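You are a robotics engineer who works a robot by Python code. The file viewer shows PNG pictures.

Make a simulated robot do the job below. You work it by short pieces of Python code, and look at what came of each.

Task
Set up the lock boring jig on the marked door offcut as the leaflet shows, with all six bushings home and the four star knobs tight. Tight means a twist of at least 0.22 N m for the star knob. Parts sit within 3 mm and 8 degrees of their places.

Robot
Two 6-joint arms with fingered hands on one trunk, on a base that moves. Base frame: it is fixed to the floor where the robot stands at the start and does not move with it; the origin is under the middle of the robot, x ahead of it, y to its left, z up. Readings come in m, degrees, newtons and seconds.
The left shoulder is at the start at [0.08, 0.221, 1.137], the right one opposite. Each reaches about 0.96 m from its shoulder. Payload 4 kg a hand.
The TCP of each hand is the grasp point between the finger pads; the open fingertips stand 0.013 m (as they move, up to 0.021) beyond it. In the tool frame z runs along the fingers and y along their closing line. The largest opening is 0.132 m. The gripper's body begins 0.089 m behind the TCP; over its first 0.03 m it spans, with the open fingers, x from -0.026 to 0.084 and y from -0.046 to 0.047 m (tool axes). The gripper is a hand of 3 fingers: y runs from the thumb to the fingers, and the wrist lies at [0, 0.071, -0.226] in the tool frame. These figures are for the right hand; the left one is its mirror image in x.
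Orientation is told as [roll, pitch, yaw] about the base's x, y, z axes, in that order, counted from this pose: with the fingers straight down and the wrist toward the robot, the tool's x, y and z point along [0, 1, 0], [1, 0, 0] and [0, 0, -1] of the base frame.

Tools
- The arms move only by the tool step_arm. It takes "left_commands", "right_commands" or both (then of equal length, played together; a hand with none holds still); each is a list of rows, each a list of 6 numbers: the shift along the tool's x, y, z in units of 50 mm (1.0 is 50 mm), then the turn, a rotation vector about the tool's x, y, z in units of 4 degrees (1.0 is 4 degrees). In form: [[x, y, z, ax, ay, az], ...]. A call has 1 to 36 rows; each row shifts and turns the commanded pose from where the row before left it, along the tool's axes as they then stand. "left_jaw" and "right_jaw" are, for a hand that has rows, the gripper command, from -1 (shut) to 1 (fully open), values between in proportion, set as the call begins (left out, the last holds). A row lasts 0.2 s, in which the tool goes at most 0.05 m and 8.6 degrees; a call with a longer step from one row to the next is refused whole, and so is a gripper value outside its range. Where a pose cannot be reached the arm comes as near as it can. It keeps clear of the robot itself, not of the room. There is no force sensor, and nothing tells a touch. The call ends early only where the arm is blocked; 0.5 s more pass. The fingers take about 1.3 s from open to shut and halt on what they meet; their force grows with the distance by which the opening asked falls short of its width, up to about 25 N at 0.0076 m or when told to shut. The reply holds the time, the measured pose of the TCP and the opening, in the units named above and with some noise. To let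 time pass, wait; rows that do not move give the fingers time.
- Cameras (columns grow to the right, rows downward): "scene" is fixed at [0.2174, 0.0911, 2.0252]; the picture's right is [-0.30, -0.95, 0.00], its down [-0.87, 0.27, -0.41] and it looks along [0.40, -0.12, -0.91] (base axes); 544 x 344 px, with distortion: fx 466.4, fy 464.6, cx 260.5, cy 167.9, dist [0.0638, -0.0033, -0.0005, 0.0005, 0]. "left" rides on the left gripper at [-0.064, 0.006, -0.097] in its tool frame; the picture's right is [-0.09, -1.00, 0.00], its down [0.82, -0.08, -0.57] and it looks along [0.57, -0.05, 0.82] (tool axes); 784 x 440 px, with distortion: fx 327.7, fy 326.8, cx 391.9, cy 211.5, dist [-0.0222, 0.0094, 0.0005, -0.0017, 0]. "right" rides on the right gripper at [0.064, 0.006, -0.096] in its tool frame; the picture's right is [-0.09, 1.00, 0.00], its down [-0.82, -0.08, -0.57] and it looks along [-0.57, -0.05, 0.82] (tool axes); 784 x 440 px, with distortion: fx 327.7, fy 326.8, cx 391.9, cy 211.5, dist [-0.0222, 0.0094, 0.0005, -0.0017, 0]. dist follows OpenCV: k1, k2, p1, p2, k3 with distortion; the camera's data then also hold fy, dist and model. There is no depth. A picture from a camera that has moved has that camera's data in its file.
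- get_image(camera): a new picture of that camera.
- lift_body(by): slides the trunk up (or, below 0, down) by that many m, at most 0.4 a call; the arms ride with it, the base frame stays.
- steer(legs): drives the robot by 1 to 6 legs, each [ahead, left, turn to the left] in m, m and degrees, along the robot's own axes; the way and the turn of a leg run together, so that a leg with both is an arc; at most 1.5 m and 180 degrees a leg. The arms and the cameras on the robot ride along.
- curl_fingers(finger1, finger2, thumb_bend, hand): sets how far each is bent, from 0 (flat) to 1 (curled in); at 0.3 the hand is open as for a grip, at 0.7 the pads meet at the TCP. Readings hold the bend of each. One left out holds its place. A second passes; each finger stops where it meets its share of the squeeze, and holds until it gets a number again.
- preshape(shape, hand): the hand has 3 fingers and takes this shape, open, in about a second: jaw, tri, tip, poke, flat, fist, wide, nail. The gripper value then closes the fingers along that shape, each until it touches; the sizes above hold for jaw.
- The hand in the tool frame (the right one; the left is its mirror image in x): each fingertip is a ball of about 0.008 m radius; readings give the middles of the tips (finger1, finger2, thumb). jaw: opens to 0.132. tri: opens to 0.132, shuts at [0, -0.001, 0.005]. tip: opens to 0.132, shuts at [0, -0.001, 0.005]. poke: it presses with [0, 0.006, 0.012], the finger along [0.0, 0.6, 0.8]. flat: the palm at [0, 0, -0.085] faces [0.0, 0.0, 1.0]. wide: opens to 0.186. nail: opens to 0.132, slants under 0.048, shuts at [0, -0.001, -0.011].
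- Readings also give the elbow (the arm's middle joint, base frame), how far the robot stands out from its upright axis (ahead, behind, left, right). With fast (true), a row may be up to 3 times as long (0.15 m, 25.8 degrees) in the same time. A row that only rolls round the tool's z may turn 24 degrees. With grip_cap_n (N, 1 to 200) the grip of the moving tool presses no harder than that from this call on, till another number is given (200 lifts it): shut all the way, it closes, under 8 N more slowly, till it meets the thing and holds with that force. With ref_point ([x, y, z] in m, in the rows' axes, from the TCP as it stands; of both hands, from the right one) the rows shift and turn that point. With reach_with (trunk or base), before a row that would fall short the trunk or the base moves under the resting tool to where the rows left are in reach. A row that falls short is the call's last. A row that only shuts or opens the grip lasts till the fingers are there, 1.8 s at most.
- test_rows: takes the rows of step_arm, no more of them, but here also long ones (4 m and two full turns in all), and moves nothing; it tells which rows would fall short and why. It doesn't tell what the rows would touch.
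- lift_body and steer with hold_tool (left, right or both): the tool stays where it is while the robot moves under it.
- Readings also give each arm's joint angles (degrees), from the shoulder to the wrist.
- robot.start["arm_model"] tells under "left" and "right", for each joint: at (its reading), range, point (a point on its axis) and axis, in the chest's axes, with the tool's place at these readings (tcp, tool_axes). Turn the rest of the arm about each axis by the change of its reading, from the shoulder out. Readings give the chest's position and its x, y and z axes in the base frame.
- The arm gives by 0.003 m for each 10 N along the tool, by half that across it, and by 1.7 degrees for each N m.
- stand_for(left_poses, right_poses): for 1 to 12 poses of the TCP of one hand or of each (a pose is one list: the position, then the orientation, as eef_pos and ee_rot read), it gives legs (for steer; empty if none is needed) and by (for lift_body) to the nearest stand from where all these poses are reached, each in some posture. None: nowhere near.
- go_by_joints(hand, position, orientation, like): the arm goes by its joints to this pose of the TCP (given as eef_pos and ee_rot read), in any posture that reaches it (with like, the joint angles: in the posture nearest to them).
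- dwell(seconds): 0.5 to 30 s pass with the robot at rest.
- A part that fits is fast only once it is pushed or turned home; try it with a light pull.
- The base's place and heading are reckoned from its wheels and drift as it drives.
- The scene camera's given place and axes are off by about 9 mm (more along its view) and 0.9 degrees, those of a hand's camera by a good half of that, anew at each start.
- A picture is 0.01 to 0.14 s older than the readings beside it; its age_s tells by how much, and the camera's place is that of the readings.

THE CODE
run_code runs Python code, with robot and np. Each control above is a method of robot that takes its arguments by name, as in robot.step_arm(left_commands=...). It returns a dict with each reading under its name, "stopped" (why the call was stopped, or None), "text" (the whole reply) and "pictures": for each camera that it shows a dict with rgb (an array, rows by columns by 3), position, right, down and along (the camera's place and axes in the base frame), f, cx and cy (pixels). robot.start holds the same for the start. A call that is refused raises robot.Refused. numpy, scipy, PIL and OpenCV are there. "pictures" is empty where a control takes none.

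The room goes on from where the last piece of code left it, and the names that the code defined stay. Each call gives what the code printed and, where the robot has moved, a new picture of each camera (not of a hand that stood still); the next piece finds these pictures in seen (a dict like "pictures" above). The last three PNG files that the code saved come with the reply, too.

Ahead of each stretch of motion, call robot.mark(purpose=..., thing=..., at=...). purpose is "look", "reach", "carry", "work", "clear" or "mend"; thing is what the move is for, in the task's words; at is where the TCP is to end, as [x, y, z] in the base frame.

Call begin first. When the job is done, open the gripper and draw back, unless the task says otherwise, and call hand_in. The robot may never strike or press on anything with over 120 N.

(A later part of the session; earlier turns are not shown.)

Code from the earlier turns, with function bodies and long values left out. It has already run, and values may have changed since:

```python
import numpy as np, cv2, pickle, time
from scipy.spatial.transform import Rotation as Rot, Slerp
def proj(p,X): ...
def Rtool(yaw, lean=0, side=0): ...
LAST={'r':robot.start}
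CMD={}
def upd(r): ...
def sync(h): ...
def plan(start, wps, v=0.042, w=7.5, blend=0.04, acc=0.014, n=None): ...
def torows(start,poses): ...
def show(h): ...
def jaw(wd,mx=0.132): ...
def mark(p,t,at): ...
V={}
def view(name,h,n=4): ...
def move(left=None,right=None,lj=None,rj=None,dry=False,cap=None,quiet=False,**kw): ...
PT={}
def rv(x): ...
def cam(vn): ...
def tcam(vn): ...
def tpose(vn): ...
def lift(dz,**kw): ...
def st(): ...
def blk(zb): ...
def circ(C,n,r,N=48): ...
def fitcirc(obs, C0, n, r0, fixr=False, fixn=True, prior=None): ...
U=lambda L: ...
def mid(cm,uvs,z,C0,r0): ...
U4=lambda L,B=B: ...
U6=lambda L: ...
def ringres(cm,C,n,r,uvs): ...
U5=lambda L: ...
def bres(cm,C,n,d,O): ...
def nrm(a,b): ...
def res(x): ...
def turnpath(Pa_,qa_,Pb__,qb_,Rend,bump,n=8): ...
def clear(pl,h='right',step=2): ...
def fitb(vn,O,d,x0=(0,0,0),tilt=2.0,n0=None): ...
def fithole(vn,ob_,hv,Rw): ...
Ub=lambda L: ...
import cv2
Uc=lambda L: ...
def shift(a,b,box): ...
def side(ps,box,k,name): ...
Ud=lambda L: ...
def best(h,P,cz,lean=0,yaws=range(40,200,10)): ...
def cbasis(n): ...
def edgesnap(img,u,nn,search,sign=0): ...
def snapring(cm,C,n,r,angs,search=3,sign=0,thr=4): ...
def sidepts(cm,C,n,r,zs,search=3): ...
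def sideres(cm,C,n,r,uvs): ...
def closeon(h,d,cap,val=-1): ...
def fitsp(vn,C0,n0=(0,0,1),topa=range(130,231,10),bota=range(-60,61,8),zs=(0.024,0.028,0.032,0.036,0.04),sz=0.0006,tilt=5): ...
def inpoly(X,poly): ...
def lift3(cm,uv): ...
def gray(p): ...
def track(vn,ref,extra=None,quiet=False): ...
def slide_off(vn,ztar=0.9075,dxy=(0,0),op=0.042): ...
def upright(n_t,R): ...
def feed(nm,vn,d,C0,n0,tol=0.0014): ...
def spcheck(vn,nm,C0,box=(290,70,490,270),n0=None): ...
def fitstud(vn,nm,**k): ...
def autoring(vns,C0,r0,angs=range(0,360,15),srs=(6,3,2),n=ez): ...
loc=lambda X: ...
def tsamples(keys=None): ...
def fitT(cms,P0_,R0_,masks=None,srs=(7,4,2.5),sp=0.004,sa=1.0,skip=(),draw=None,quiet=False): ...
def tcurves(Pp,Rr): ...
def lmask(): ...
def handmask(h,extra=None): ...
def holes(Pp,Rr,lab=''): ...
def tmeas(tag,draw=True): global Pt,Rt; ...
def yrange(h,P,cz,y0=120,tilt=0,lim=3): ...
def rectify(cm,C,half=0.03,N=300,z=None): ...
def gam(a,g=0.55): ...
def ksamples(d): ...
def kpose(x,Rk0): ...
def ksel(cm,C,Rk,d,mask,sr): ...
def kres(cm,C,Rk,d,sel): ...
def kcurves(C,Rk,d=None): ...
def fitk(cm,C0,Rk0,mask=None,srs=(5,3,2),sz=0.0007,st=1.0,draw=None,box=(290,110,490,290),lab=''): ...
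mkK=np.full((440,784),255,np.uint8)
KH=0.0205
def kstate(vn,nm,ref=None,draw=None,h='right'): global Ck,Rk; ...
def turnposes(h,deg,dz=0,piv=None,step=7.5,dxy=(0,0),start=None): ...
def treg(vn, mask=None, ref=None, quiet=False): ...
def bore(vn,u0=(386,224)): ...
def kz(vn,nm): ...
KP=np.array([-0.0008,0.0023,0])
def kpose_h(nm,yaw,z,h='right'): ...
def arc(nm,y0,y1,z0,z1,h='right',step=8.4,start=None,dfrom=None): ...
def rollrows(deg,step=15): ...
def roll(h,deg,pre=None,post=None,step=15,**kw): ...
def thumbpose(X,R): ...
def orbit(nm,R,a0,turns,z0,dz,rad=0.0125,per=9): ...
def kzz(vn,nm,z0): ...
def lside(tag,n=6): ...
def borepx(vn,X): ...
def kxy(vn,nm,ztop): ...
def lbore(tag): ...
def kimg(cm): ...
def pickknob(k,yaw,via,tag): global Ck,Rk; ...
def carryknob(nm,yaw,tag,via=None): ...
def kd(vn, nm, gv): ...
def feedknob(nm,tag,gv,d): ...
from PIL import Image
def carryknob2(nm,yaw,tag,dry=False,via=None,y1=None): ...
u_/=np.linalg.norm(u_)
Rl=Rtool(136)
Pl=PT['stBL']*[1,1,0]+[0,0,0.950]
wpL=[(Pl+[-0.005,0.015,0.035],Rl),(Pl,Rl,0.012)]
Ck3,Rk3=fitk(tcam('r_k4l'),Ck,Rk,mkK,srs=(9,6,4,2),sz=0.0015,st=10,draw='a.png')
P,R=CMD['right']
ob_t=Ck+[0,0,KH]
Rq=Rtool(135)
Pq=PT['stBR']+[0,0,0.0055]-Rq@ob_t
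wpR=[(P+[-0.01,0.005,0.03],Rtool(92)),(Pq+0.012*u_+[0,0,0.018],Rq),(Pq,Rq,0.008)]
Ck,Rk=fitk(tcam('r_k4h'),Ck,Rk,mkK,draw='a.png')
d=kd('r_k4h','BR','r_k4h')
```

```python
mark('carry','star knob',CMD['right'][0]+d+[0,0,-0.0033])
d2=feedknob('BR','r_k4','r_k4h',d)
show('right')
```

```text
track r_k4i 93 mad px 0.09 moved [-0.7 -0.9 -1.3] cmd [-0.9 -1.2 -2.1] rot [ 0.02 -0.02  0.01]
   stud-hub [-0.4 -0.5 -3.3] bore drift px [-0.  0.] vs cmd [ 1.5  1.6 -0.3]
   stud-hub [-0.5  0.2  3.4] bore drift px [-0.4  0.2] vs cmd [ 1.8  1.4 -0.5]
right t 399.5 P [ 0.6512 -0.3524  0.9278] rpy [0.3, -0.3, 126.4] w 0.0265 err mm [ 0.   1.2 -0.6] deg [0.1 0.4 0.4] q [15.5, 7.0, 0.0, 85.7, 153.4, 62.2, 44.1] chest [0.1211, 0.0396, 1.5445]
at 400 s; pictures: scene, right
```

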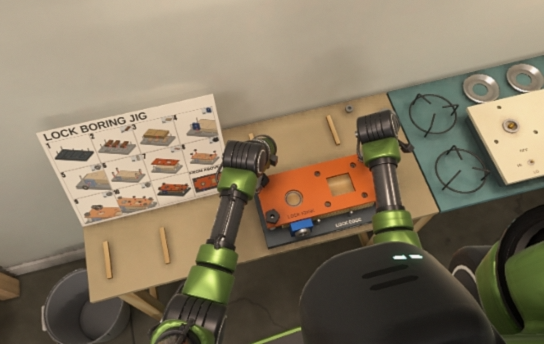

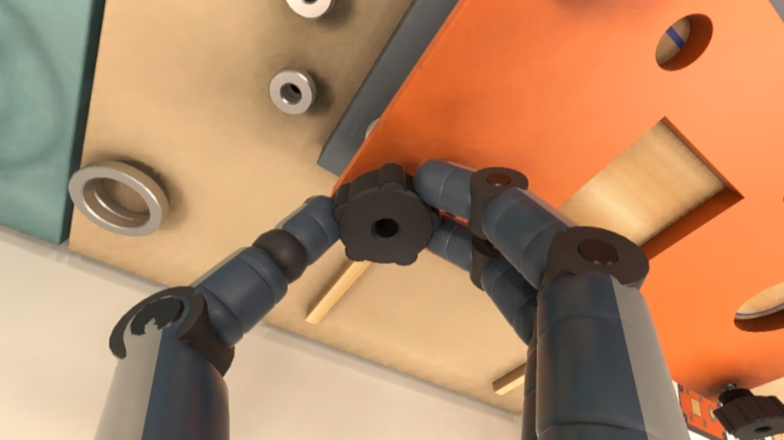

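```python
mark('work','star knob',CMD['right'][0]-[0,0,0.0037])
KP_=KP.copy();KP[:]=[-0.002,0.0021,0]
try: r=roll('right',-96,pre=[0,0,0.07,0,0,0],step=15)
finally: KP[:]=KP_
show('right')
view('r_k4k','right',2);treg('r_k4k',ref='r_k4j');kd('r_k4k','BR','r_k4h');kzz('r_k4k','BR',0.927)
q=np.zeros((440,784),np.uint8)
cv2.fillPoly(q,[np.array([(0,440),(0,330),(40,195),(180,145),(185,125),(260,120),(330,115),(360,140),(430,145),(450,165),(520,175),(560,205),(630,245),(705,285),(710,440),(520,440),(520,330),(470,280),(420,275),(340,275),(300,300),(260,330),(255,440)])],1)
mkL=q==0
q=np.zeros((440,784),np.uint8)
cv2.fillPoly(q,[np.array([(0,440),(0,330),(40,195),(180,145),(185,125),(260,120),(330,115),(360,140),(430,145),(450,165),(520,175),(560,205),(630,245),(705,285),(710,440),(520,440),(520,330),(470,280),(420,275),(340,275),(300,300),(260,330),(255,440)])],1)
mkR=(q==0)[:,::-1].copy()
treg('l_bl0',mask=mkL);print(kzz('l_bl0','BL',0.927))
Tp,TR=tpose('l_bl0');print(TR.T@(PT['stBL']*[1,1,0]+[0,0,0.928]-Tp),PT['stBL']-Tp)
```

```text
right t 401.8 P [ 0.649  -0.3497  0.9257] rpy [0.3, 0.0, 30.2] w 0.0261 err mm [0.3 0.4 0.8] deg [0.3 0.2 0.2] q [14.5, 24.5, 0.0, 60.8, 150.8, 113.1, 130.2] chest [0.1217, 0.0384, 1.5452]
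fitT shift [-1.2  0.2 -0.6] [-0.06 -0.04 -0.03] n [28] mad 0.21
   vs cmd [1.3 2.1 0.4] [0.17 0.33 0.18]
   stud-hub [-0.6  0.6  6.1] bore drift px [1.1 1.9] vs cmd [1.3 2.1 0.4]
r_k4k bore z 0.9273 side mm 0.3
fitT shift [-0.5  0.4 -0.9] [-0.02  0.17  0.04] n [153] mad 0.13
   vs cmd [1.4 0.7 1.1] [-0.09 -0.12 -0.26]
l_bl0 bore z 0.9266 side mm 0.3
0.9266400843177133
[0.0015 0.0006 0.0231] [-0.0014 -0.0007 -0.0382]
at 402 s; pictures: scene, right
```

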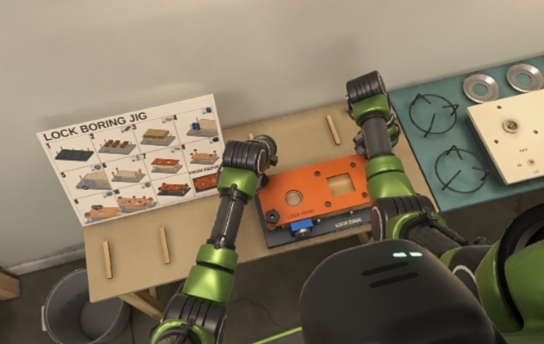

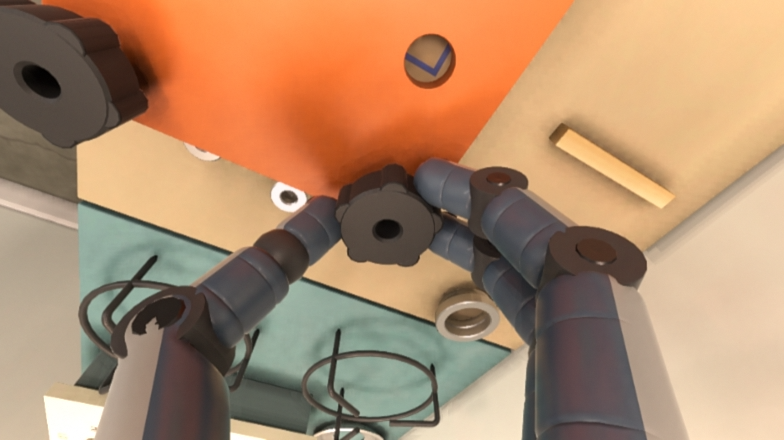

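```python
def dorows(rows,**kw):
    a={h+'_commands':rows[h] for h in rows}
    r=upd(robot.step_arm(**a,**kw))
    for h in rows:
        P,R=CMD[h]
        for x in rows[h]: P=P+R@np.array(x[:3])*0.05;R=R@rv(np.radians(np.array(x[3:])*4))
        CMD[h]=(P,R)
    if r['stopped'] or 'out of reach' in r['text']:
        print(r['text'])
        for h in rows: sync(h)
        raise Exception('ended early')
    return r
def yawof(R): return np.degrees(np.arctan2(R[1,1],R[0,1]))
def nroll(deg,n):
    w_=np.ones(n);w_[0]=w_[-1]=0.55;return [[0,0,0,0,0,float(-deg*a/w_.sum()/4)] for a in w_]
def shiftrow(R,dw): return (R.T@np.array(dw)/0.05).tolist()+[0,0,0]
Z6=[0.]*6
P,R=CMD['right'];tR=np.array([0.6516,-0.3506,0.9260])
rr=[Z6,shiftrow(R,tR-P)]+nroll(137-yawof(R),6)
P,R=CMD['left'];tL=np.array([0.6695,-0.0500,0.9250])
rl=torows(CMD['left'],plan(CMD['left'],[(tL,Rtool(137),0.006)],n=8));print(len(rl),len(rr))
mark('reach','star knob',tR)
t0=LAST['r']['time']
r=dorows({'right':rr,'left':rl},right_jaw=jaw(0.048))
show('right');show('left')
for h,nm in(('right','BR'),('left','BL')):
    vn=h[0]+'_s0';view(vn,h,2);treg(vn,mask=mkR if h=='right' else mkL);Tp,TR=tpose(vn);print('stud-TCP',((PT['st'+nm]-Tp)*1000).round(1));kzz(vn,nm,0.927)
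```

```text
8 8
right t 403.8 P [ 0.6526 -0.3492  0.9259] rpy [0.0, -0.2, 137.7] w 0.0488 err mm [ 1.   1.4 -0.1] deg [0.1 0.1 0.7] q [16.7, 5.8, 0.0, 86.8, 160.7, 57.1, 31.0] chest [0.1214, 0.0384, 1.5452]
left t 403.8 P [ 0.6688 -0.0512  0.9257] rpy [0.0, -0.1, 136.7] w 0.0476 err mm [-0.7 -1.2  0.7] deg [ 0.1  0.1 -0.3] q [-31.9, 18.1, 0.0, 70.4, 9.7, -49.5, 165.0] chest [0.1214, 0.0384, 1.5452]
fitT shift [0.1 1.3 0.2] [ 0.01 -0.08 -0.14] n [39] mad 0.08
   vs cmd [ 1.8  1.  -0.6] [0.11 0.24 0.51]
stud-TCP [ -0.3   0.7 -12.6]
r_s0 bore z 0.9274 side mm -0.3
fitT shift [1.2 0.6 0.1] [-0.04  0.07  0.06] n [126] mad 0.14
   vs cmd [0.8 0.3 0.6] [ 0.08  0.05 -0.22]
stud-TCP [  0.6   0.3 -12.7]
l_s0 bore z 0.9271 side mm 0.2
at 404 s; pictures: scene, right, left
```

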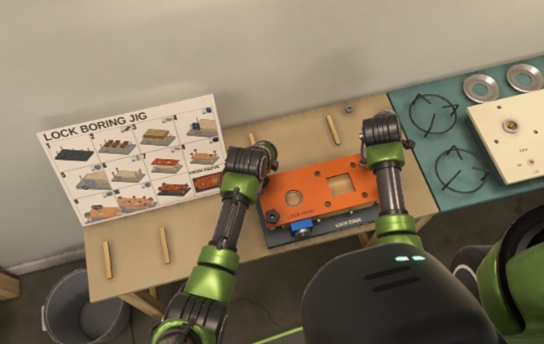

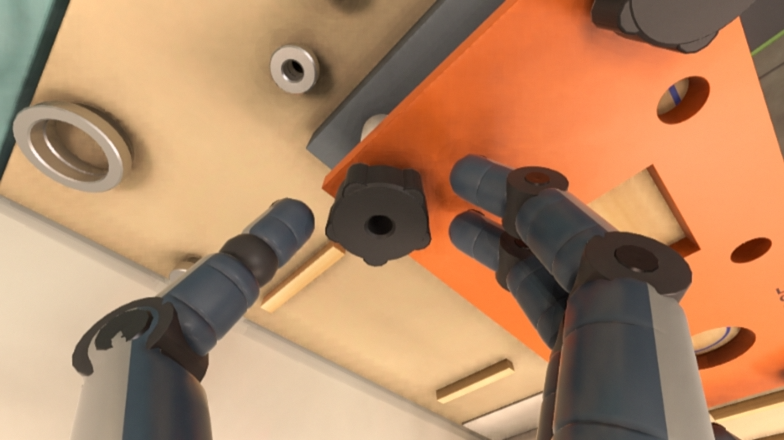

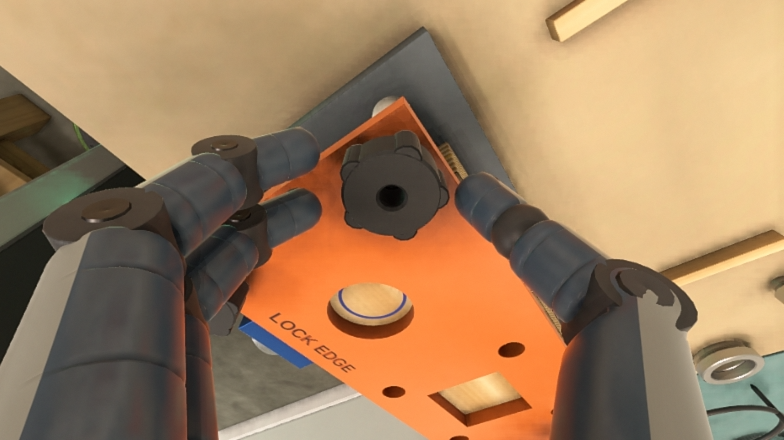

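```python
def hstate(h,nm,vn,quiet=False):
    view(vn,h,2);treg(vn,mask=mkR if h=='right' else mkL,quiet=True);Tp,TR=tpose(vn);r=LAST['r']
    print(h,'w',r[h+'_width'],'stud-TCP',((PT['st'+nm]-Tp)*1000).round(1),'vs cmd',((Tp-CMD[h][0])*1000).round(1),'yaw err cam',np.degrees(Rot.from_matrix(TR@CMD[h][1].T).as_rotvec()).round(2),'read',round(r[h+'_ee_rot'][2]-yawof(CMD[h][1]),2),'tips',(np.array(r[h+'_fingertips'])[:,:2]*1000).round(1).tolist())
    return kzz(vn,nm,Tp[2]+0.001)
mark('work','star knob',CMD['right'][0])
t0=LAST['r']['time']
r=dorows({'right':[Z6]+nroll(-107,6),'left':[Z6]+nroll(-107,6)},right_jaw=-1,left_jaw=-1,grip_cap_n=8)
print(r['time']-t0)
hstate('right','BR','r_s1');hstate('left','BL','l_s1')
```

```text
3.3999999999999773
right w 0.0328 stud-TCP [  0.3  -0.4 -11.8] vs cmd [ 1.2  2.  -1.4] yaw err cam [0.41 0.45 0.54] read 0.4 tips [[12.5, 20.8], [-12.6, 22.9], [-0.2, -25.4]]
r_s1 bore z 0.927 side mm 0.4
left w 0.0329 stud-TCP [ -0.2  -0.1 -11.1] vs cmd [ 1.6  0.8 -1. ] yaw err cam [-0.3   0.22 -0.78] read -0.5 tips [[-11.5, 21.9], [12.5, 21.1], [-0.2, -26.2]]
l_s1 bore z 0.9261 side mm -0.1
at 407 s; pictures: scene, right, left
```

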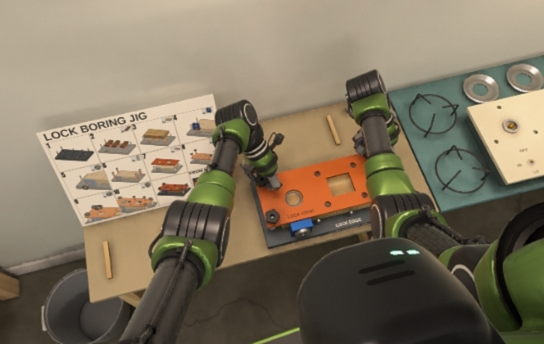

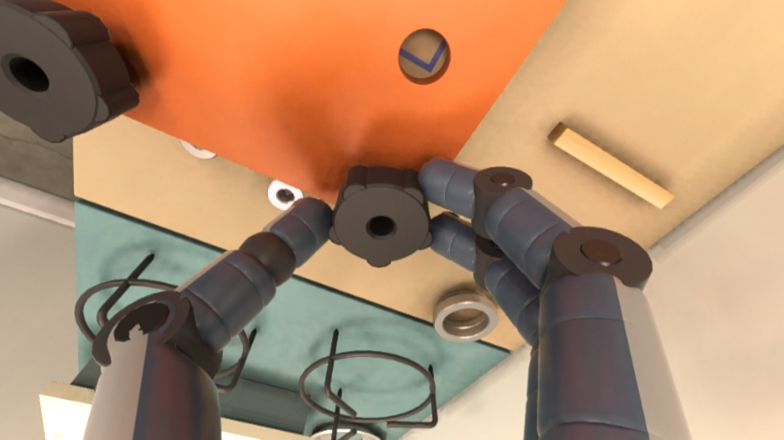

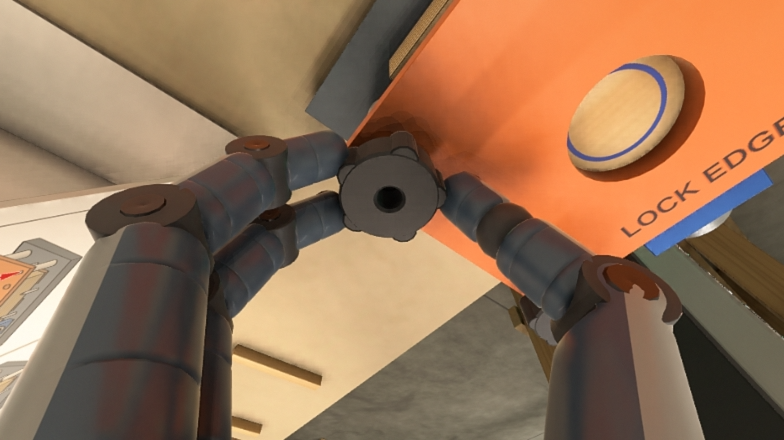

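```python
from scipy.ndimage import map_coordinates, gaussian_filter1d
def kphase(vn,nm,zt=None,dbg=False):
    h=V[vn]['h'];cm=cam(vn);Tp,TR=tpose(vn);X=PT['st'+nm]
    import io,contextlib
    with contextlib.redirect_stdout(io.StringIO()): zb=kzz(vn,nm,Tp[2]+0.001 if zt is None else zt)
    C=X*[1,1,0]+[0,0,zb];far=(C-cm['position'])[:2];a0=np.degrees(np.arctan2(far[1],far[0]))
    g=np.asarray(V[vn]['rgb'],float).mean(2);A=a0+np.arange(-58,58.1,1.0);rs=np.arange(0.014,0.0225,0.0001);E=[]
    for a in A:
        u=np.asarray(proj(cm,C+rs[:,None]*np.array([np.cos(np.radians(a)),np.sin(np.radians(a)),0])));p=map_coordinates(g,[u[:,1],u[:,0]],order=1)
        dp=np.gradient(gaussian_filter1d(p,2));E.append(rs[np.argmax(dp)])
    E=np.array(E)*1000;best=[]
    for ph in np.arange(0,72,0.5):
        dd=(A-ph+36)%72-36;m=np.clip(1-(dd/17)**2,0,None)*2.3;e=E-m;M=np.c_[np.ones(len(A)),(A-a0)/60];e=e-np.median(e);c=np.linalg.lstsq(M,np.clip(e,-1.5,1.5),rcond=None)[0];best.append(np.minimum(np.abs(e-M@c),0.8).mean())
    ph=np.argmin(best)*0.5
    if dbg: print(np.round(E[::4],1),min(best))
    return ph,zb,round(min(best),2)
for vn,nm in(('r_s0','BR'),('r_s1','BR'),('l_s0','BL'),('l_s1','BL'),('l_bl0','BL'),('r_k4k','BR')): print(vn,kphase(vn,nm,0.927,dbg=True))
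```

```text
[19.7 19.6 19.3 19.3 17.2 17.2 17.3 17.2 17.1 17.2 18.5 19.4 19.9 20.  19.8 19.6 18.6 17.2 16.9 17.  16.9 16.9 16.8 16.8 16.8 16.7 16.6 17.2 18.2
 19. ] 0.3600523676349628
r_s0 (np.float64(33.0), np.float64(0.9273888027063073), np.float64(0.36))
[17.5 16.1 16.2 16.2 16.2 16.3 16.3 16.2 16.3 16.4 16.5 16.7 18.2 19.1 19.4 19.8 19.4 19.1 18.4 17.  17.  17.  17.  17.  17.1 17.2 17.2 17.3 17.3
 18.4] 0.21849550152440253
r_s1 (np.float64(5.0), np.float64(0.9269917843723906), np.float64(0.22))
[19.  19.4 19.2 19.  18.3 17.4 16.5 16.6 16.7 16.7 16.7 16.8 16.7 16.9 16.9 16.9 18.2 19.1 19.6 19.8 19.8 19.6 18.7 17.5 17.2 17.3 17.3 17.3 17.4
 17.3] 0.2193269257857625
l_s0 (np.float64(35.0), np.float64(0.927059137055215), np.float64(0.22))
[19.6 19.8 19.5 19.1 18.4 16.9 16.9 16.8 16.8 16.7 16.7 16.6 16.7 16.7 16.6 16.8 18.1 18.9 19.2 19.6 19.2 18.8 18.  16.7 16.5 16.5 16.5 16.5 16.6
 16.6] 0.2182153325456308
l_s1 (np.float64(71.5), np.float64(0.9260770676288242), np.float64(0.22))
[18.9 19.3 19.4 19.1 18.5 17.9 16.8 16.8 16.7 16.8 16.9 16.7 16.8 16.7 17.  17.1 17.7 18.9 19.7 20.  20.  19.6 19.1 18.1 17.2 17.3 17.3 17.3 17.4
 17.4] 0.21391633718338313
l_bl0 (np.float64(35.0), np.float64(0.9266400843177133), np.float64(0.21))
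[16.4 17.2 18.2 18.9 19.3 19.4 19.2 18.8 17.7 16.6 16.5 16.7 16.8 16.7 17.  17.  17.  17.1 17.  18.2 19.2 19.7 20.  20.  19.7 18.9 17.9 17.3 17.2
 17.4] 0.2430764348957402
r_k4k (np.float64(37.0), np.float64(0.9273075505760355), np.float64(0.24))
at 407 s; pictures: none, as the robot has not moved
```

```python
import io,contextlib
def qstate(h,nm,vn):
    view(vn,h,1);treg(vn,mask=mkR if h=='right' else mkL,quiet=True);Tp,TR=tpose(vn);ph,zb,sc=kphase(vn,nm)
    return dict(ph=ph,z=zb,sc=sc,off=(PT['st'+nm]-Tp)[:2]*1000,dz=(zb-Tp[2])*1000,ye=np.degrees(Rot.from_matrix(TR@CMD[h][1].T).as_rotvec())[2],yr=LAST['r'][h+'_ee_rot'][2]-yawof(CMD[h][1]),w=LAST['r'][h+'_width'])
LOG={k:[] for k in('BR','BL','FR','FL')};NS=[1]
def cycle(job,cap=8,dz=None,n=6,back=True):
    # job: {hand:(knob,stroke)}
    NS[0]+=1;k=NS[0]
    if back:
        rows={h:[Z6]+nroll(job[h][2] if len(job[h])>2 else job[h][1],n)+([shiftrow(CMD[h][1],[0,0,-dz.get(h,0)])] if dz else []) for h in job}
        dorows(rows,**{h+'_jaw':jaw(0.047) for h in job})
    a={h:qstate(h,job[h][0],h[0]+'_a%d'%k) for h in job}
    dorows({h:[Z6]+nroll(-job[h][1],n) for h in job},grip_cap_n=cap,**{h+'_jaw':-1 for h in job})
    b={h:qstate(h,job[h][0],h[0]+'_b%d'%k) for h in job};out={}
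    for h in job:
        sl=(b[h]['ph']-a[h]['ph']+job[h][1]+30)%72-30;out[h]=sl;LOG[job[h][0]].append((a[h],b[h]))
        print(k,job[h][0],'t',LAST['r']['time'],'ph',a[h]['ph'],b[h]['ph'],'slip %.1f'%sl,'sc',a[h]['sc'],b[h]['sc'],'z %.4f %.4f'%(a[h]['z'],b[h]['z']),'dz %.1f'%b[h]['dz'],'off',a[h]['off'].round(1),b[h]['off'].round(1),'yawerr %.2f %.2f'%(b[h]['ye'],b[h]['yr']),'w',b[h]['w'])
    return out
job={'right':('BR',107),'left':('BL',107)}
for i in range(5):
    o=cycle(job,dz={'right':0.001,'left':0.001} if i==3 else None)
    if max(abs(v) for v in o.values())>22: break
```

```text
2 BR t 413.5 ph 1.5 42.0 slip 3.5 sc 0.31 0.28 z 0.9271 0.9267 dz 2.0 off [-0.2  0.6] [ 0.1 -0.5] yawerr 0.66 0.50 w 0.0264
2 BL t 413.5 ph 1.0 36.0 slip -2.0 sc 0.23 0.23 z 0.9269 0.9255 dz 0.6 off [-0.3  0.2] [0. 0.] yawerr -0.94 -0.50 w 0.0252
3 BR t 419.0 ph 38.5 26.0 slip 22.5 sc 0.35 0.27 z 0.9266 0.9263 dz 1.9 off [-0.7  0.9] [ 0.3 -0.6] yawerr 0.53 0.40 w 0.028
3 BL t 419.0 ph 38.5 39.5 slip 36.0 sc 0.22 0.23 z 0.9262 0.9253 dz 1.9 off [0.5 0.7] [ 0.  -1.1] yawerr -0.56 -0.40 w 0.0292
at 419 s; pictures: scene, right, left
```

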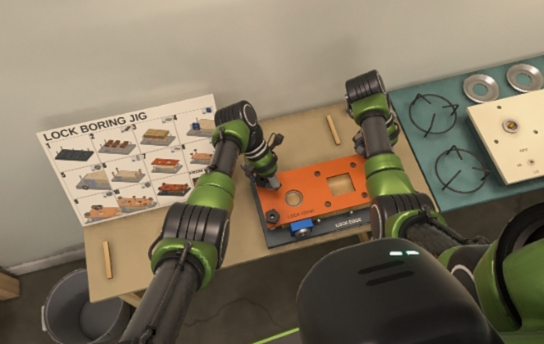

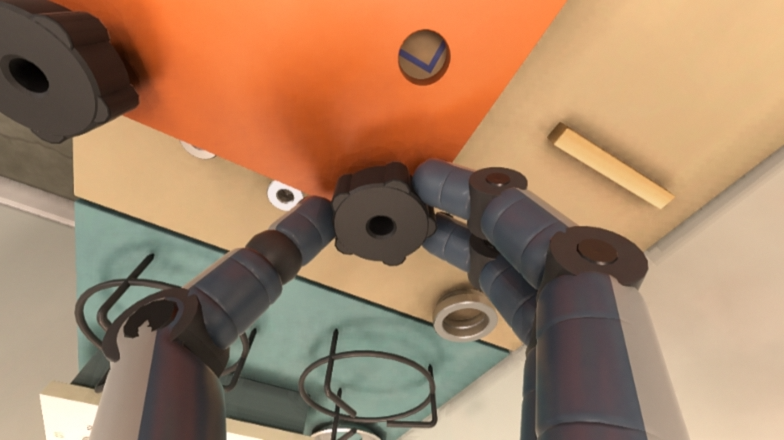

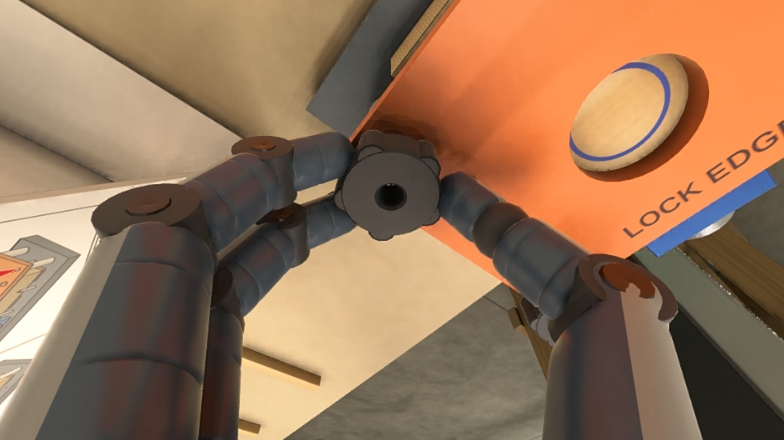

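```python
for i in range(7):
    o=cycle(job,cap=10,dz={'right':0.001,'left':0.001} if i in(2,5) else None)
    if min(LOG['BR'][-1][1]['z'],LOG['BL'][-1][1]['z'])<0.9222: break
```

```text
4 BR t 424.5 ph 22.0 62.0 slip 3.0 sc 0.38 0.24 z 0.9267 0.9259 dz 1.5 off [-0.1  1. ] [ 0.6 -0.6] yawerr 0.91 0.60 w 0.0323
4 BL t 424.5 ph 38.0 17.0 slip 14.0 sc 0.24 0.24 z 0.9262 0.9253 dz 1.1 off [ 1.6 -0.1] [-0.2 -0.6] yawerr -0.16 0.10 w 0.0278
5 BR t 430.5 ph 59.0 29.5 slip 5.5 sc 0.24 0.25 z 0.9261 0.9255 dz 0.8 off [-0.1  0.8] [-0.2 -0.9] yawerr 0.53 0.30 w 0.0289
5 BL t 430.5 ph 20.0 53.0 slip -4.0 sc 0.19 0.17 z 0.9256 0.9246 dz 0.7 off [0.5 0.9] [ 0.7 -0.5] yawerr -0.70 -0.50 w 0.0308
6 BR t 436.4 ph 24.5 69.0 slip 7.5 sc 0.38 0.25 z 0.9257 0.9252 dz 2.0 off [-0.   0.3] [ 0.4 -0.7] yawerr 0.48 0.20 w 0.0321
6 BL t 436.4 ph 54.5 39.0 slip 19.5 sc 0.24 0.22 z 0.9253 0.9247 dz 2.2 off [0.9 0.1] [ 0.2 -1.2] yawerr -0.39 -0.30 w 0.0291
7 BR t 442.5 ph 65.5 37.5 slip 7.0 sc 0.31 0.25 z 0.9253 0.9248 dz 1.6 off [-1.1  0.7] [ 0.3 -0.3] yawerr 0.81 0.60 w 0.0273
7 BL t 442.5 ph 37.5 13.0 slip 10.5 sc 0.22 0.26 z 0.9251 0.9243 dz 1.1 off [0.5 0.4] [-0.1 -1. ] yawerr -0.33 -0.20 w 0.0301
8 BR t 448.0 ph 33.0 22.0 slip 24.0 sc 0.36 0.25 z 0.9248 0.9245 dz 0.9 off [-0.2  0.6] [-0.1 -0.9] yawerr 0.44 0.20 w 0.0285
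8 BL t 448.0 ph 15.0 55.0 slip 3.0 sc 0.2 0.16 z 0.9247 0.9240 dz 0.6 off [0.3 0.5] [ 0.2 -1.1] yawerr -0.37 -0.20 w 0.0327
9 BR t 453.5 ph 17.5 61.0 slip 6.5 sc 0.38 0.26 z 0.9245 0.9241 dz 2.3 off [-1.2  0.4] [-0.2 -0.4] yawerr 0.67 0.30 w 0.0324
9 BL t 453.5 ph 54.5 39.0 slip 19.5 sc 0.21 0.24 z 0.9245 0.9234 dz 2.1 off [0.7 0.5] [ 0.4 -0.6] yawerr -0.67 -0.20 w 0.0281
10 BR t 458.9 ph 57.0 38.0 slip 16.0 sc 0.29 0.26 z 0.9243 0.9239 dz 1.7 off [-0.1  0.8] [ 0.3 -1.2] yawerr 0.44 0.40 w 0.0272
10 BL t 458.9 ph 40.0 39.5 slip 34.5 sc 0.21 0.24 z 0.9240 0.9235 dz 1.8 off [0.3 0.2] [ 0.6 -1.6] yawerr -0.29 0.00 w 0.0278
at 459 s; pictures: scene
```

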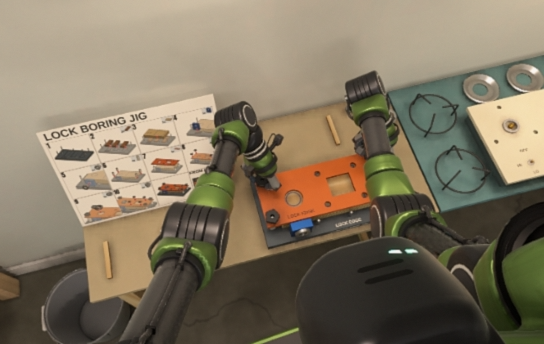

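```python
for i in range(5):
    o=cycle(job,cap=10,dz={'right':0.001,'left':0.001} if i in(1,4) else None)
    if LOG['BR'][-1][1]['ye']>1.1 or LOG['BL'][-1][1]['ye']>0.25: break
Image.fromarray(np.vstack([np.asarray(V['r_b%d'%NS[0]]['rgb']),np.asarray(V['l_b%d'%NS[0]]['rgb'])])).save('a.png')
```

```text
11 BR t 464.7 ph 34.5 6.0 slip 6.5 sc 0.39 0.22 z 0.9240 0.9235 dz 0.8 off [-0.   1.1] [ 0.2 -0.5] yawerr 0.61 0.40 w 0.0315
11 BL t 464.7 ph 37.5 17.5 slip 15.0 sc 0.22 0.24 z 0.9239 0.9227 dz 0.3 off [0.5 0.2] [-0.1 -0.5] yawerr -0.40 0.00 w 0.0302
12 BR t 470.6 ph 1.5 41.5 slip 3.0 sc 0.35 0.27 z 0.9236 0.9232 dz 2.5 off [-0.4  0.5] [ 0.4 -0.4] yawerr 0.39 0.40 w 0.0282
12 BL t 470.6 ph 20.0 54.0 slip -3.0 sc 0.18 0.16 z 0.9236 0.9224 dz 1.3 off [0.3 0.2] [-0.1 -0.8] yawerr -0.85 -0.60 w 0.0293
13 BR t 476.5 ph 39.5 32.0 slip 27.5 sc 0.35 0.25 z 0.9233 0.9229 dz 1.6 off [ 0. -0.] [-0.5 -1.6] yawerr 0.83 0.60 w 0.0297
13 BL t 476.5 ph 56.0 35.5 slip 14.5 sc 0.23 0.24 z 0.9233 0.9221 dz 1.6 off [0.3 0.5] [ 0.2 -0.6] yawerr -0.99 -0.60 w 0.0275
14 BR t 482.1 ph 28.0 14.0 slip 21.0 sc 0.36 0.23 z 0.9232 0.9226 dz 0.9 off [-0.5  0.6] [ 0.9 -2.7] yawerr 0.49 0.30 w 0.0305
14 BL t 482.1 ph 38.5 26.0 slip 22.5 sc 0.22 0.26 z 0.9230 0.9220 dz 0.7 off [ 0.3 -0. ] [-0.4 -1.4] yawerr -0.73 -0.50 w 0.0289
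15 BR t 487.9 ph 10.0 46.5 slip -0.5 sc 0.38 0.25 z 0.9228 0.9230 dz 2.2 off [0.1 0.7] [-0.1 -1. ] yawerr 1.03 1.10 w 0.0279
15 BL t 487.9 ph 28.5 69.5 slip 4.0 sc 0.2 0.21 z 0.9228 0.9217 dz 1.2 off [ 1.5 -0.6] [ 0.2 -1.6] yawerr -0.66 -0.40 w 0.0327
at 488 s; pictures: scene, left, a.png
```

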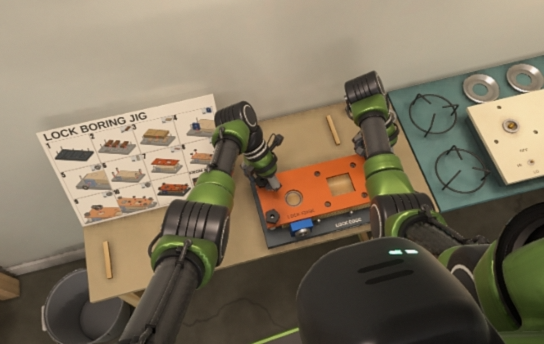

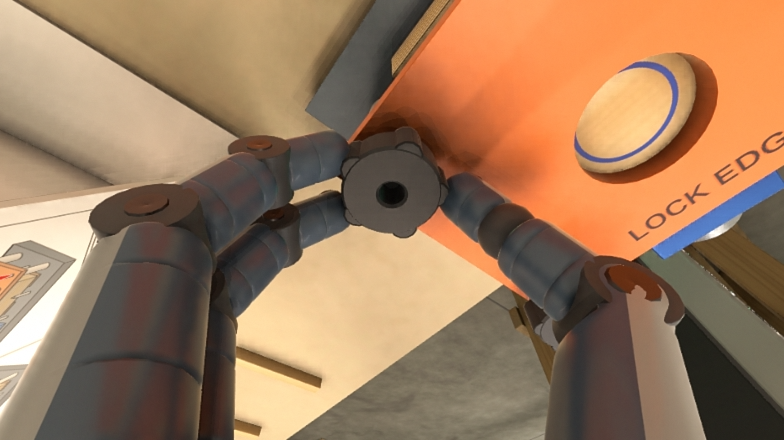

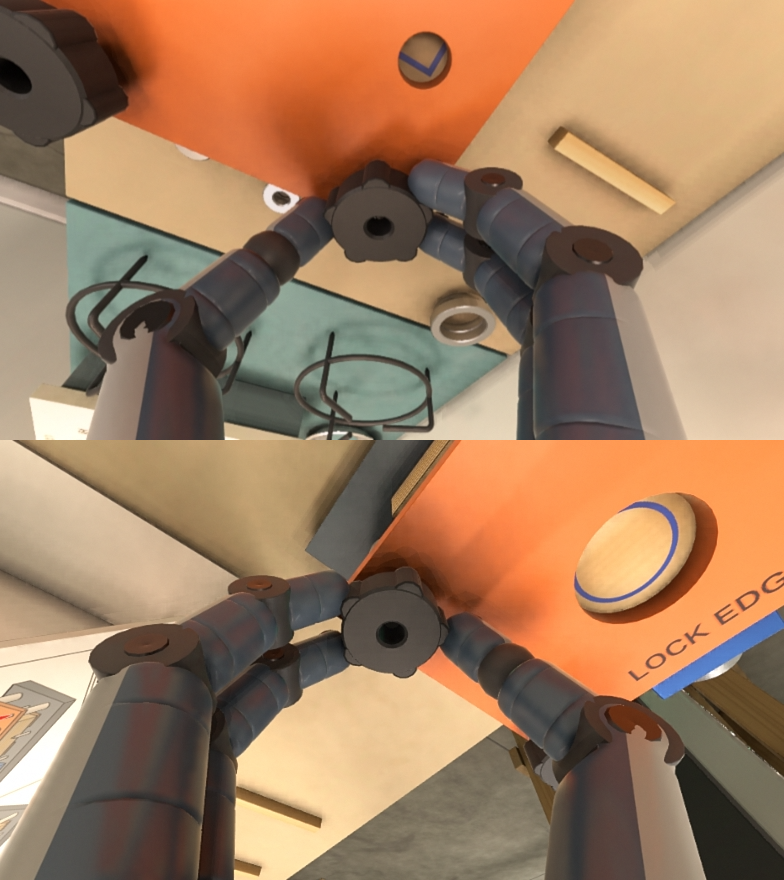

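```python
for k in range(9,16):
    print(k,'R',(V['r_b%d'%k]['tips']*1000).round(1).tolist(),'L',(V['l_b%d'%k]['tips']*1000).round(1).tolist())
ims=[]
for h in 'rl':
    ims.append(np.hstack([cv2.resize(gam(np.asarray(V[h+'_%s%d'%(s,k)]['rgb'])[130:290,300:480],0.65),None,fx=2,fy=2,interpolation=cv2.INTER_CUBIC) for k,s in((14,'a'),(14,'b'),(15,'a'),(15,'b'))]))
Image.fromarray(np.vstack(ims).astype(np.uint8)).save('a.png')
hstate('right','BR','r_x');hstate('left','BL','l_x')
```

```text
9 R [[13.0, 23.3, 4.8], [-11.7, 20.8, 4.1], [-0.1, -26.9, 4.1]] L [[-12.1, 20.3, 5.1], [11.7, 17.7, 4.6], [0.2, -24.4, 2.4]]
10 R [[12.1, 18.4, 4.5], [-12.4, 19.4, 5.1], [0.3, -24.2, 3.2]] L [[-11.9, 21.7, 4.0], [11.9, 17.4, 4.4], [0.4, -24.4, 4.4]]
11 R [[12.1, 20.8, 5.1], [-12.2, 23.2, 4.7], [0.1, -25.3, 3.8]] L [[-12.5, 21.0, 4.9], [12.6, 17.6, 3.9], [-0.4, -23.8, 3.1]]
12 R [[11.3, 19.3, 4.9], [-12.2, 19.6, 5.2], [0.3, -22.7, 3.1]] L [[-12.0, 21.0, 5.6], [12.1, 21.4, 5.0], [0.0, -26.4, 4.2]]
13 R [[11.8, 18.1, 5.2], [-11.5, 19.5, 5.1], [-0.3, -24.8, 1.7]] L [[-12.4, 19.7, 5.2], [11.8, 17.8, 5.0], [-0.5, -23.3, 4.7]]
14 R [[11.9, 19.6, 4.3], [-11.9, 22.7, 5.6], [-0.3, -23.6, 3.3]] L [[-12.2, 19.6, 4.6], [11.8, 16.8, 5.2], [-0.2, -24.8, 3.4]]
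15 R [[12.0, 17.7, 5.2], [-11.2, 18.8, 5.6], [0.5, -23.6, 3.8]] L [[-12.3, 21.4, 5.6], [11.7, 19.5, 4.2], [-0.1, -27.0, 3.0]]
right w 0.0279 stud-TCP [-0.1 -1.  -8. ] vs cmd [ 1.6  2.6 -1.2] yaw err cam [0.24 0.4  1.05] read 1.1 tips [[12.0, 17.7], [-11.2, 18.8], [0.5, -23.6]]
r_x bore z 0.923 side mm 0.2
left w 0.0327 stud-TCP [ 0.2 -1.6 -7.4] vs cmd [ 1.2  2.2 -0.7] yaw err cam [-0.23  0.07 -0.68] read -0.4 tips [[-12.3, 21.4], [11.7, 19.5], [-0.1, -27.0]]
l_x bore z 0.9215 side mm 0.1
at 488 s; pictures: a.png
```

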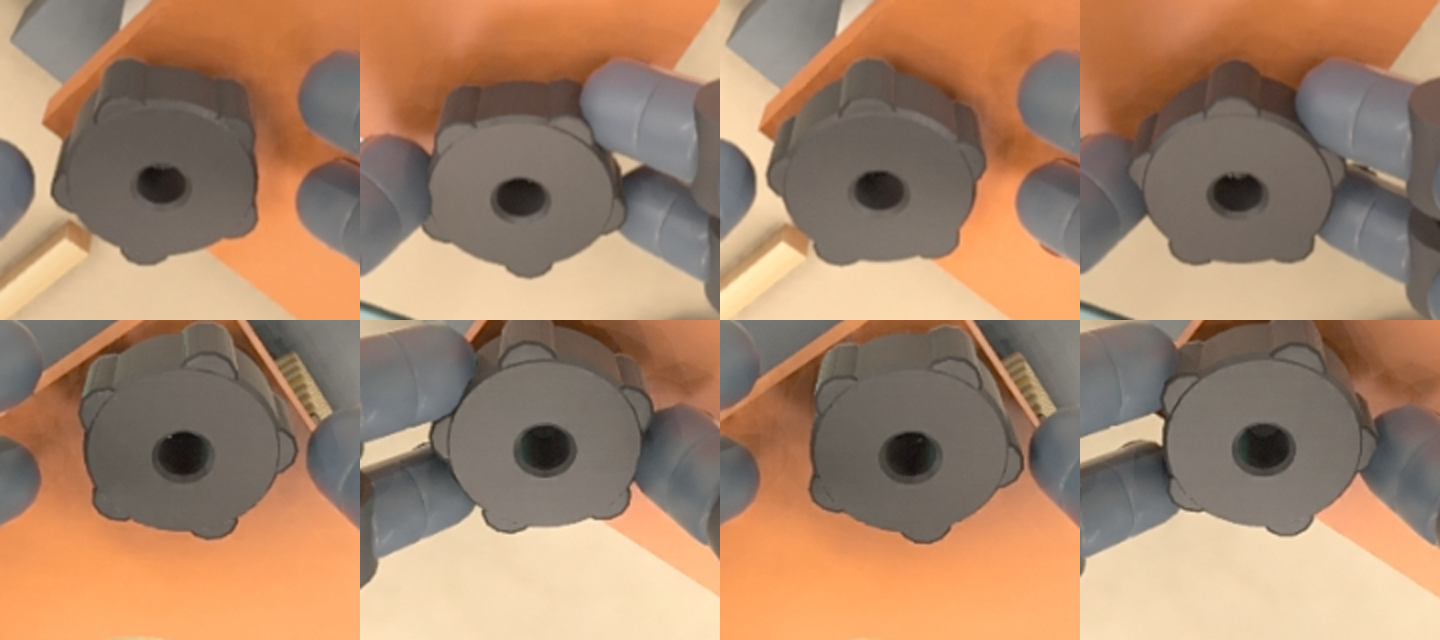

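```python
def natural(ph,lo,hi):
    y=(ph-6.5)%72
    while y+72<=hi: y+=72
    return y
def regrip(job,dz=None,n=6):
    # job: {hand:(knob,yaw)}
    rows={h:[Z6]+nroll(job[h][1]-yawof(CMD[h][1]),n)+([shiftrow(CMD[h][1],[0,0,-dz.get(h,0)])] if dz else []) for h in job}
    dorows(rows,**{h+'_jaw':jaw(0.047) for h in job});NS[0]+=1
    for h in job:
        a=qstate(h,job[h][0],h[0]+'_a%d'%NS[0]);ST[h]=a;print(job[h][0],'open: ph',a['ph'],'z %.4f'%a['z'],'dz %.1f'%a['dz'],'off',a['off'].round(1),'yawerr %.2f %.2f'%(a['ye'],a['yr']))
def twist(job,cap=None,n=4,close=True):
    # job: {hand:(knob,degrees clockwise)}
    kw={h+'_jaw':-1 for h in job} if close else {}
    if cap: kw['grip_cap_n']=cap
    dorows({h:([Z6] if close else [])+nroll(-job[h][1],n) for h in job},**kw);NS[0]+=1;out={}
    for h in job:
        b=qstate(h,job[h][0],h[0]+'_b%d'%NS[0]);sl=(b['ph']-ST[h]['ph']+job[h][1]+15)%72-15;ST[h]=b;out[h]=sl
        print(NS[0],job[h][0],'yaw %.1f'%yawof(CMD[h][1]),'ph',b['ph'],'slip %.1f'%sl,'sc',b['sc'],'z %.4f'%b['z'],'dz %.1f'%b['dz'],'off',b['off'].round(1),'yawerr %.2f %.2f'%(b['ye'],b['yr']),'w',b['w'])
    return out
def kshow(names,fn='a.png'):
    Image.fromarray(np.hstack([cv2.resize(gam(np.asarray(V[v]['rgb'])[130:290,300:480],0.65),None,fx=2,fy=2,interpolation=cv2.INTER_CUBIC) for v in names]).astype(np.uint8)).save(fn)
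ST={}
regrip({'right':('BR',111.5),'left':('BL',135.5)})
o=twist({'right':('BR',40),'left':('BL',40)},cap=10)
k=NS[0];kshow(['r_a%d'%(k-1),'r_b%d'%k,'l_a%d'%(k-1),'l_b%d'%k])
```

```text
BR open: ph 46.0 z 0.9232 dz 2.2 off [-0.5 -0. ] yawerr 0.41 0.50
BL open: ph 70.0 z 0.9226 dz 1.2 off [0.1 0.5] yawerr -0.12 -0.30
17 BR yaw 71.5 ph 44.0 slip 38.0 sc 0.25 z 0.9224 dz 1.8 off [ 8.1 -2.6] yawerr 1.13 1.20 w 0.0262
17 BL yaw 95.5 ph 37.0 slip 7.0 sc 0.27 z 0.9215 dz 0.1 off [1.6 0.1] yawerr -0.31 -0.30 w 0.0273
at 493 s; pictures: scene, right, left, a.png
```

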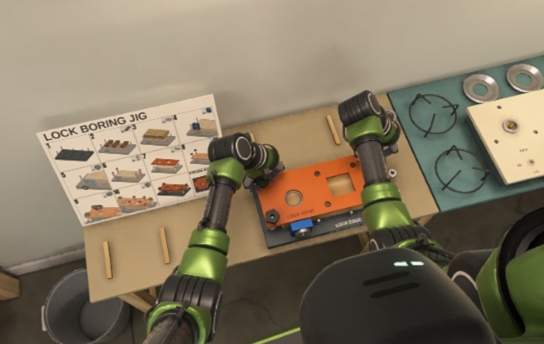

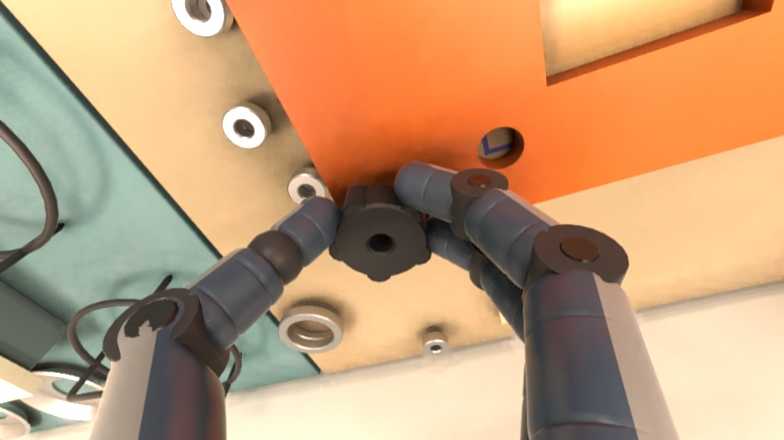

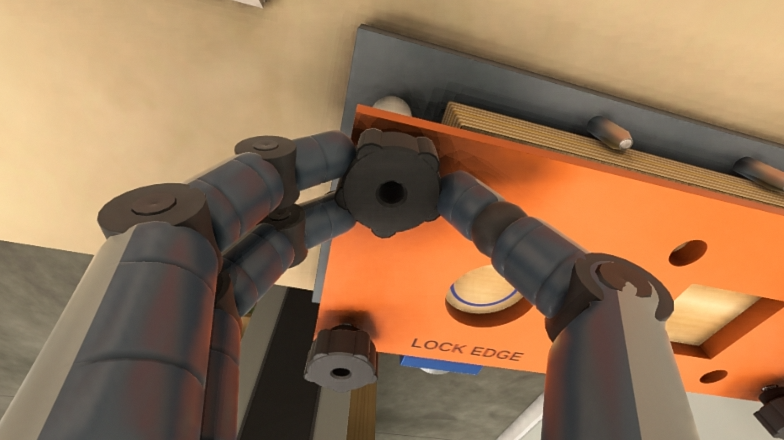

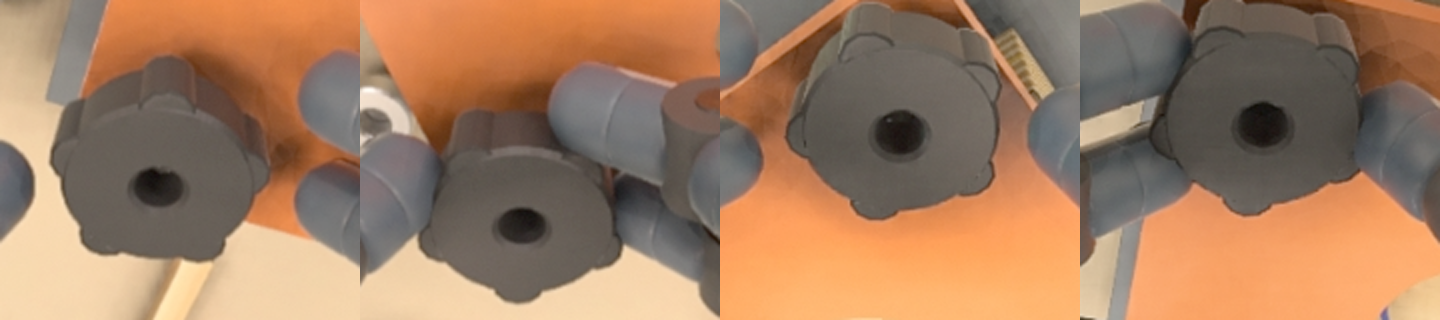

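```python
show('right');show('left')
hstate('right','BR','r_x');hstate('left','BL','l_x')
print(LAST['r']['text'][:3000])
```

```text
right t 493.3 P [ 0.6449 -0.3468  0.92  ] rpy [0.9, -0.1, 72.7] w 0.0262 err mm [-6.7  3.8 -2. ] deg [0.4 0.8 1.2] q [11.9, 16.2, 0.0, 72.1, 140.5, 92.8, 94.7] chest [0.1197, 0.0396, 1.5443]
left t 493.3 P [ 0.6694 -0.0492  0.9215] rpy [-0.2, 0.2, 95.2] w 0.0273 err mm [-0.1  0.8  0.5] deg [-0.2 -0.2 -0.3] q [-27.2, 23.4, 0.0, 61.6, 36.7, -65.5, 112.6] chest [0.1197, 0.0396, 1.5443]
right w 0.0262 stud-TCP [ 8.1 -2.6 -7.8] vs cmd [-6.6  4.2 -1.4] yaw err cam [0.73 0.58 1.15] read 1.2 tips [[11.4, 12.3], [-11.9, 21.7], [0.0, -23.0]]
r_x bore z 0.9224 side mm -0.3
left w 0.0273 stud-TCP [ 1.6  0.1 -8.5] vs cmd [-0.2  0.6  0.4] yaw err cam [-0.17 -0.32 -0.31] read -0.3 tips [[-11.7, 19.8], [12.1, 18.0], [-0.1, -25.4]]
l_x bore z 0.9216 side mm 0.4
time: 493.3
left_eef_pos: [0.6694, -0.0492, 0.9215]
left_ee_rot: [-0.2, 0.2, 95.2]
left_width: 0.0273
left_shape: jaw
left_bend: [0.63, 0.64, 0.6]
left_fingertips: [[-0.0117, 0.0198, 0.005], [0.0121, 0.018, 0.0054], [-0.0001, -0.0254, 0.0044]]
left_joint angles: [-27.2, 23.4, 0.0, 61.6, 36.7, -65.5, 112.6]
left_elbow: [0.36, 0.177, 1.2171]
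right_eef_pos: [0.6449, -0.3468, 0.92]
right_ee_rot: [0.9, -0.1, 72.7]
right_width: 0.0262
right_shape: jaw
right_bend: [0.67, 0.62, 0.61]
right_fingertips: [[0.0114, 0.0123, 0.0045], [-0.0119, 0.0217, 0.0053], [0.0, -0.023, 0.0034]]
right_joint angles: [11.9, 16.2, 0.0, 72.1, 140.5, 92.8, 94.7]
right_elbow: [0.3339, -0.2076, 1.1933]
left joints allow a turn about the tool's z of: [70.0, -40.0]
right joints allow a turn about the tool's z of: [50.0, -70.0]
trunk travel left (down, up): [-0.797, 0.043]
robot x, y, heading: [0.1162, 0.0398, -0.0]
stands out: [0.641, 0.29, 0.317, 0.453]
chest position: [0.1197, 0.0396, 1.5443]
chest axes: [[1.0, -0.0005, -0.0011], [0.0005, 1.0, 0.0004], [0.0011, -0.0004, 1.0]]
at 493 s; pictures: none, as the robot has not moved
```

```python
mark('work','star knob',CMD['left'][0])
dorows({'right':[Z6]*4,'left':[Z6]+nroll(-15,3)},right_jaw=jaw(0.05),left_jaw=-1,grip_cap_n=20)
NS[0]+=1
for h,nm in(('right','BR'),('left','BL')):
    b=qstate(h,nm,h[0]+'_b%d'%NS[0]);print(nm,'dph',b['ph']-ST[h]['ph'],{k:np.round(v,4) for k,v in b.items()});ST[h]=b
kshow(['r_b%d'%NS[0],'l_b%d'%NS[0]])
```

```text
BR dph 1.5 {'ph': np.float64(45.5), 'z': np.float64(0.9226), 'sc': np.float64(0.28), 'off': array([ 1.3405, -0.5323]), 'dz': np.float64(0.7782), 'ye': np.float64(0.6949), 'yr': np.float64(0.6), 'w': np.float64(0.0511)}
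BL dph -14.5 {'ph': np.float64(22.5), 'z': np.float64(0.9216), 'sc': np.float64(0.3), 'off': array([1.2004, 0.2432]), 'dz': np.float64(0.6229), 'ye': np.float64(0.0753), 'yr': np.float64(-0.0), 'w': np.float64(0.0273)}
at 496 s; pictures: scene, right, left, a.png
```

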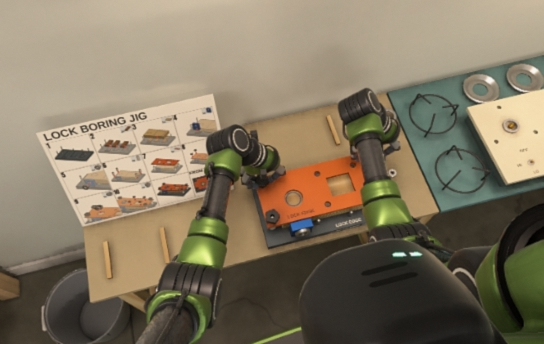

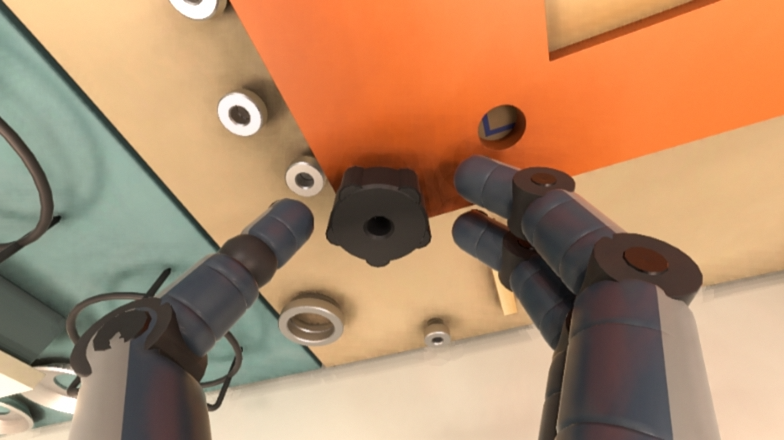

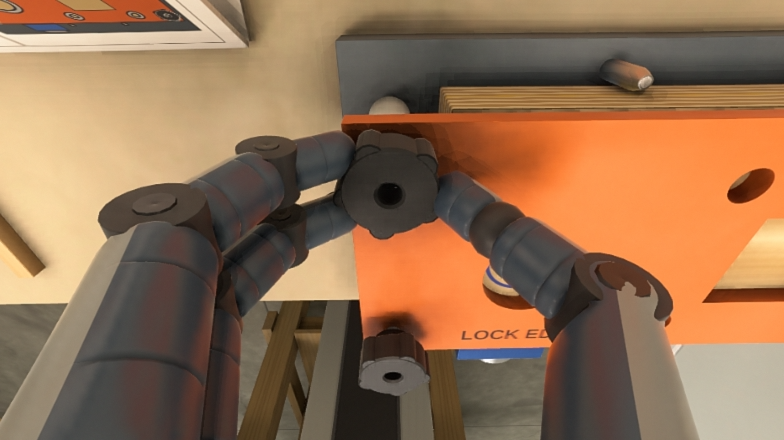

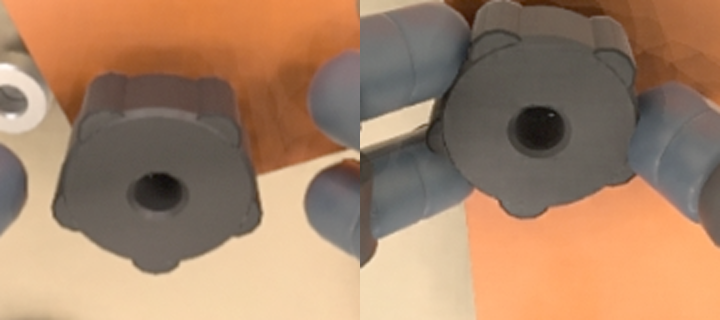

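```python
o=twist({'left':('BL',12)},n=3,close=False)
kshow(['l_b%d'%(NS[0]-1),'l_b%d'%NS[0]])
```

```text
19 BL yaw 68.5 ph 10.0 slip -0.5 sc 0.24 z 0.9223 dz 1.3 off [ 1.2 -0.3] yawerr 0.47 0.30 w 0.0273
at 496 s; pictures: scene, left, a.png
```

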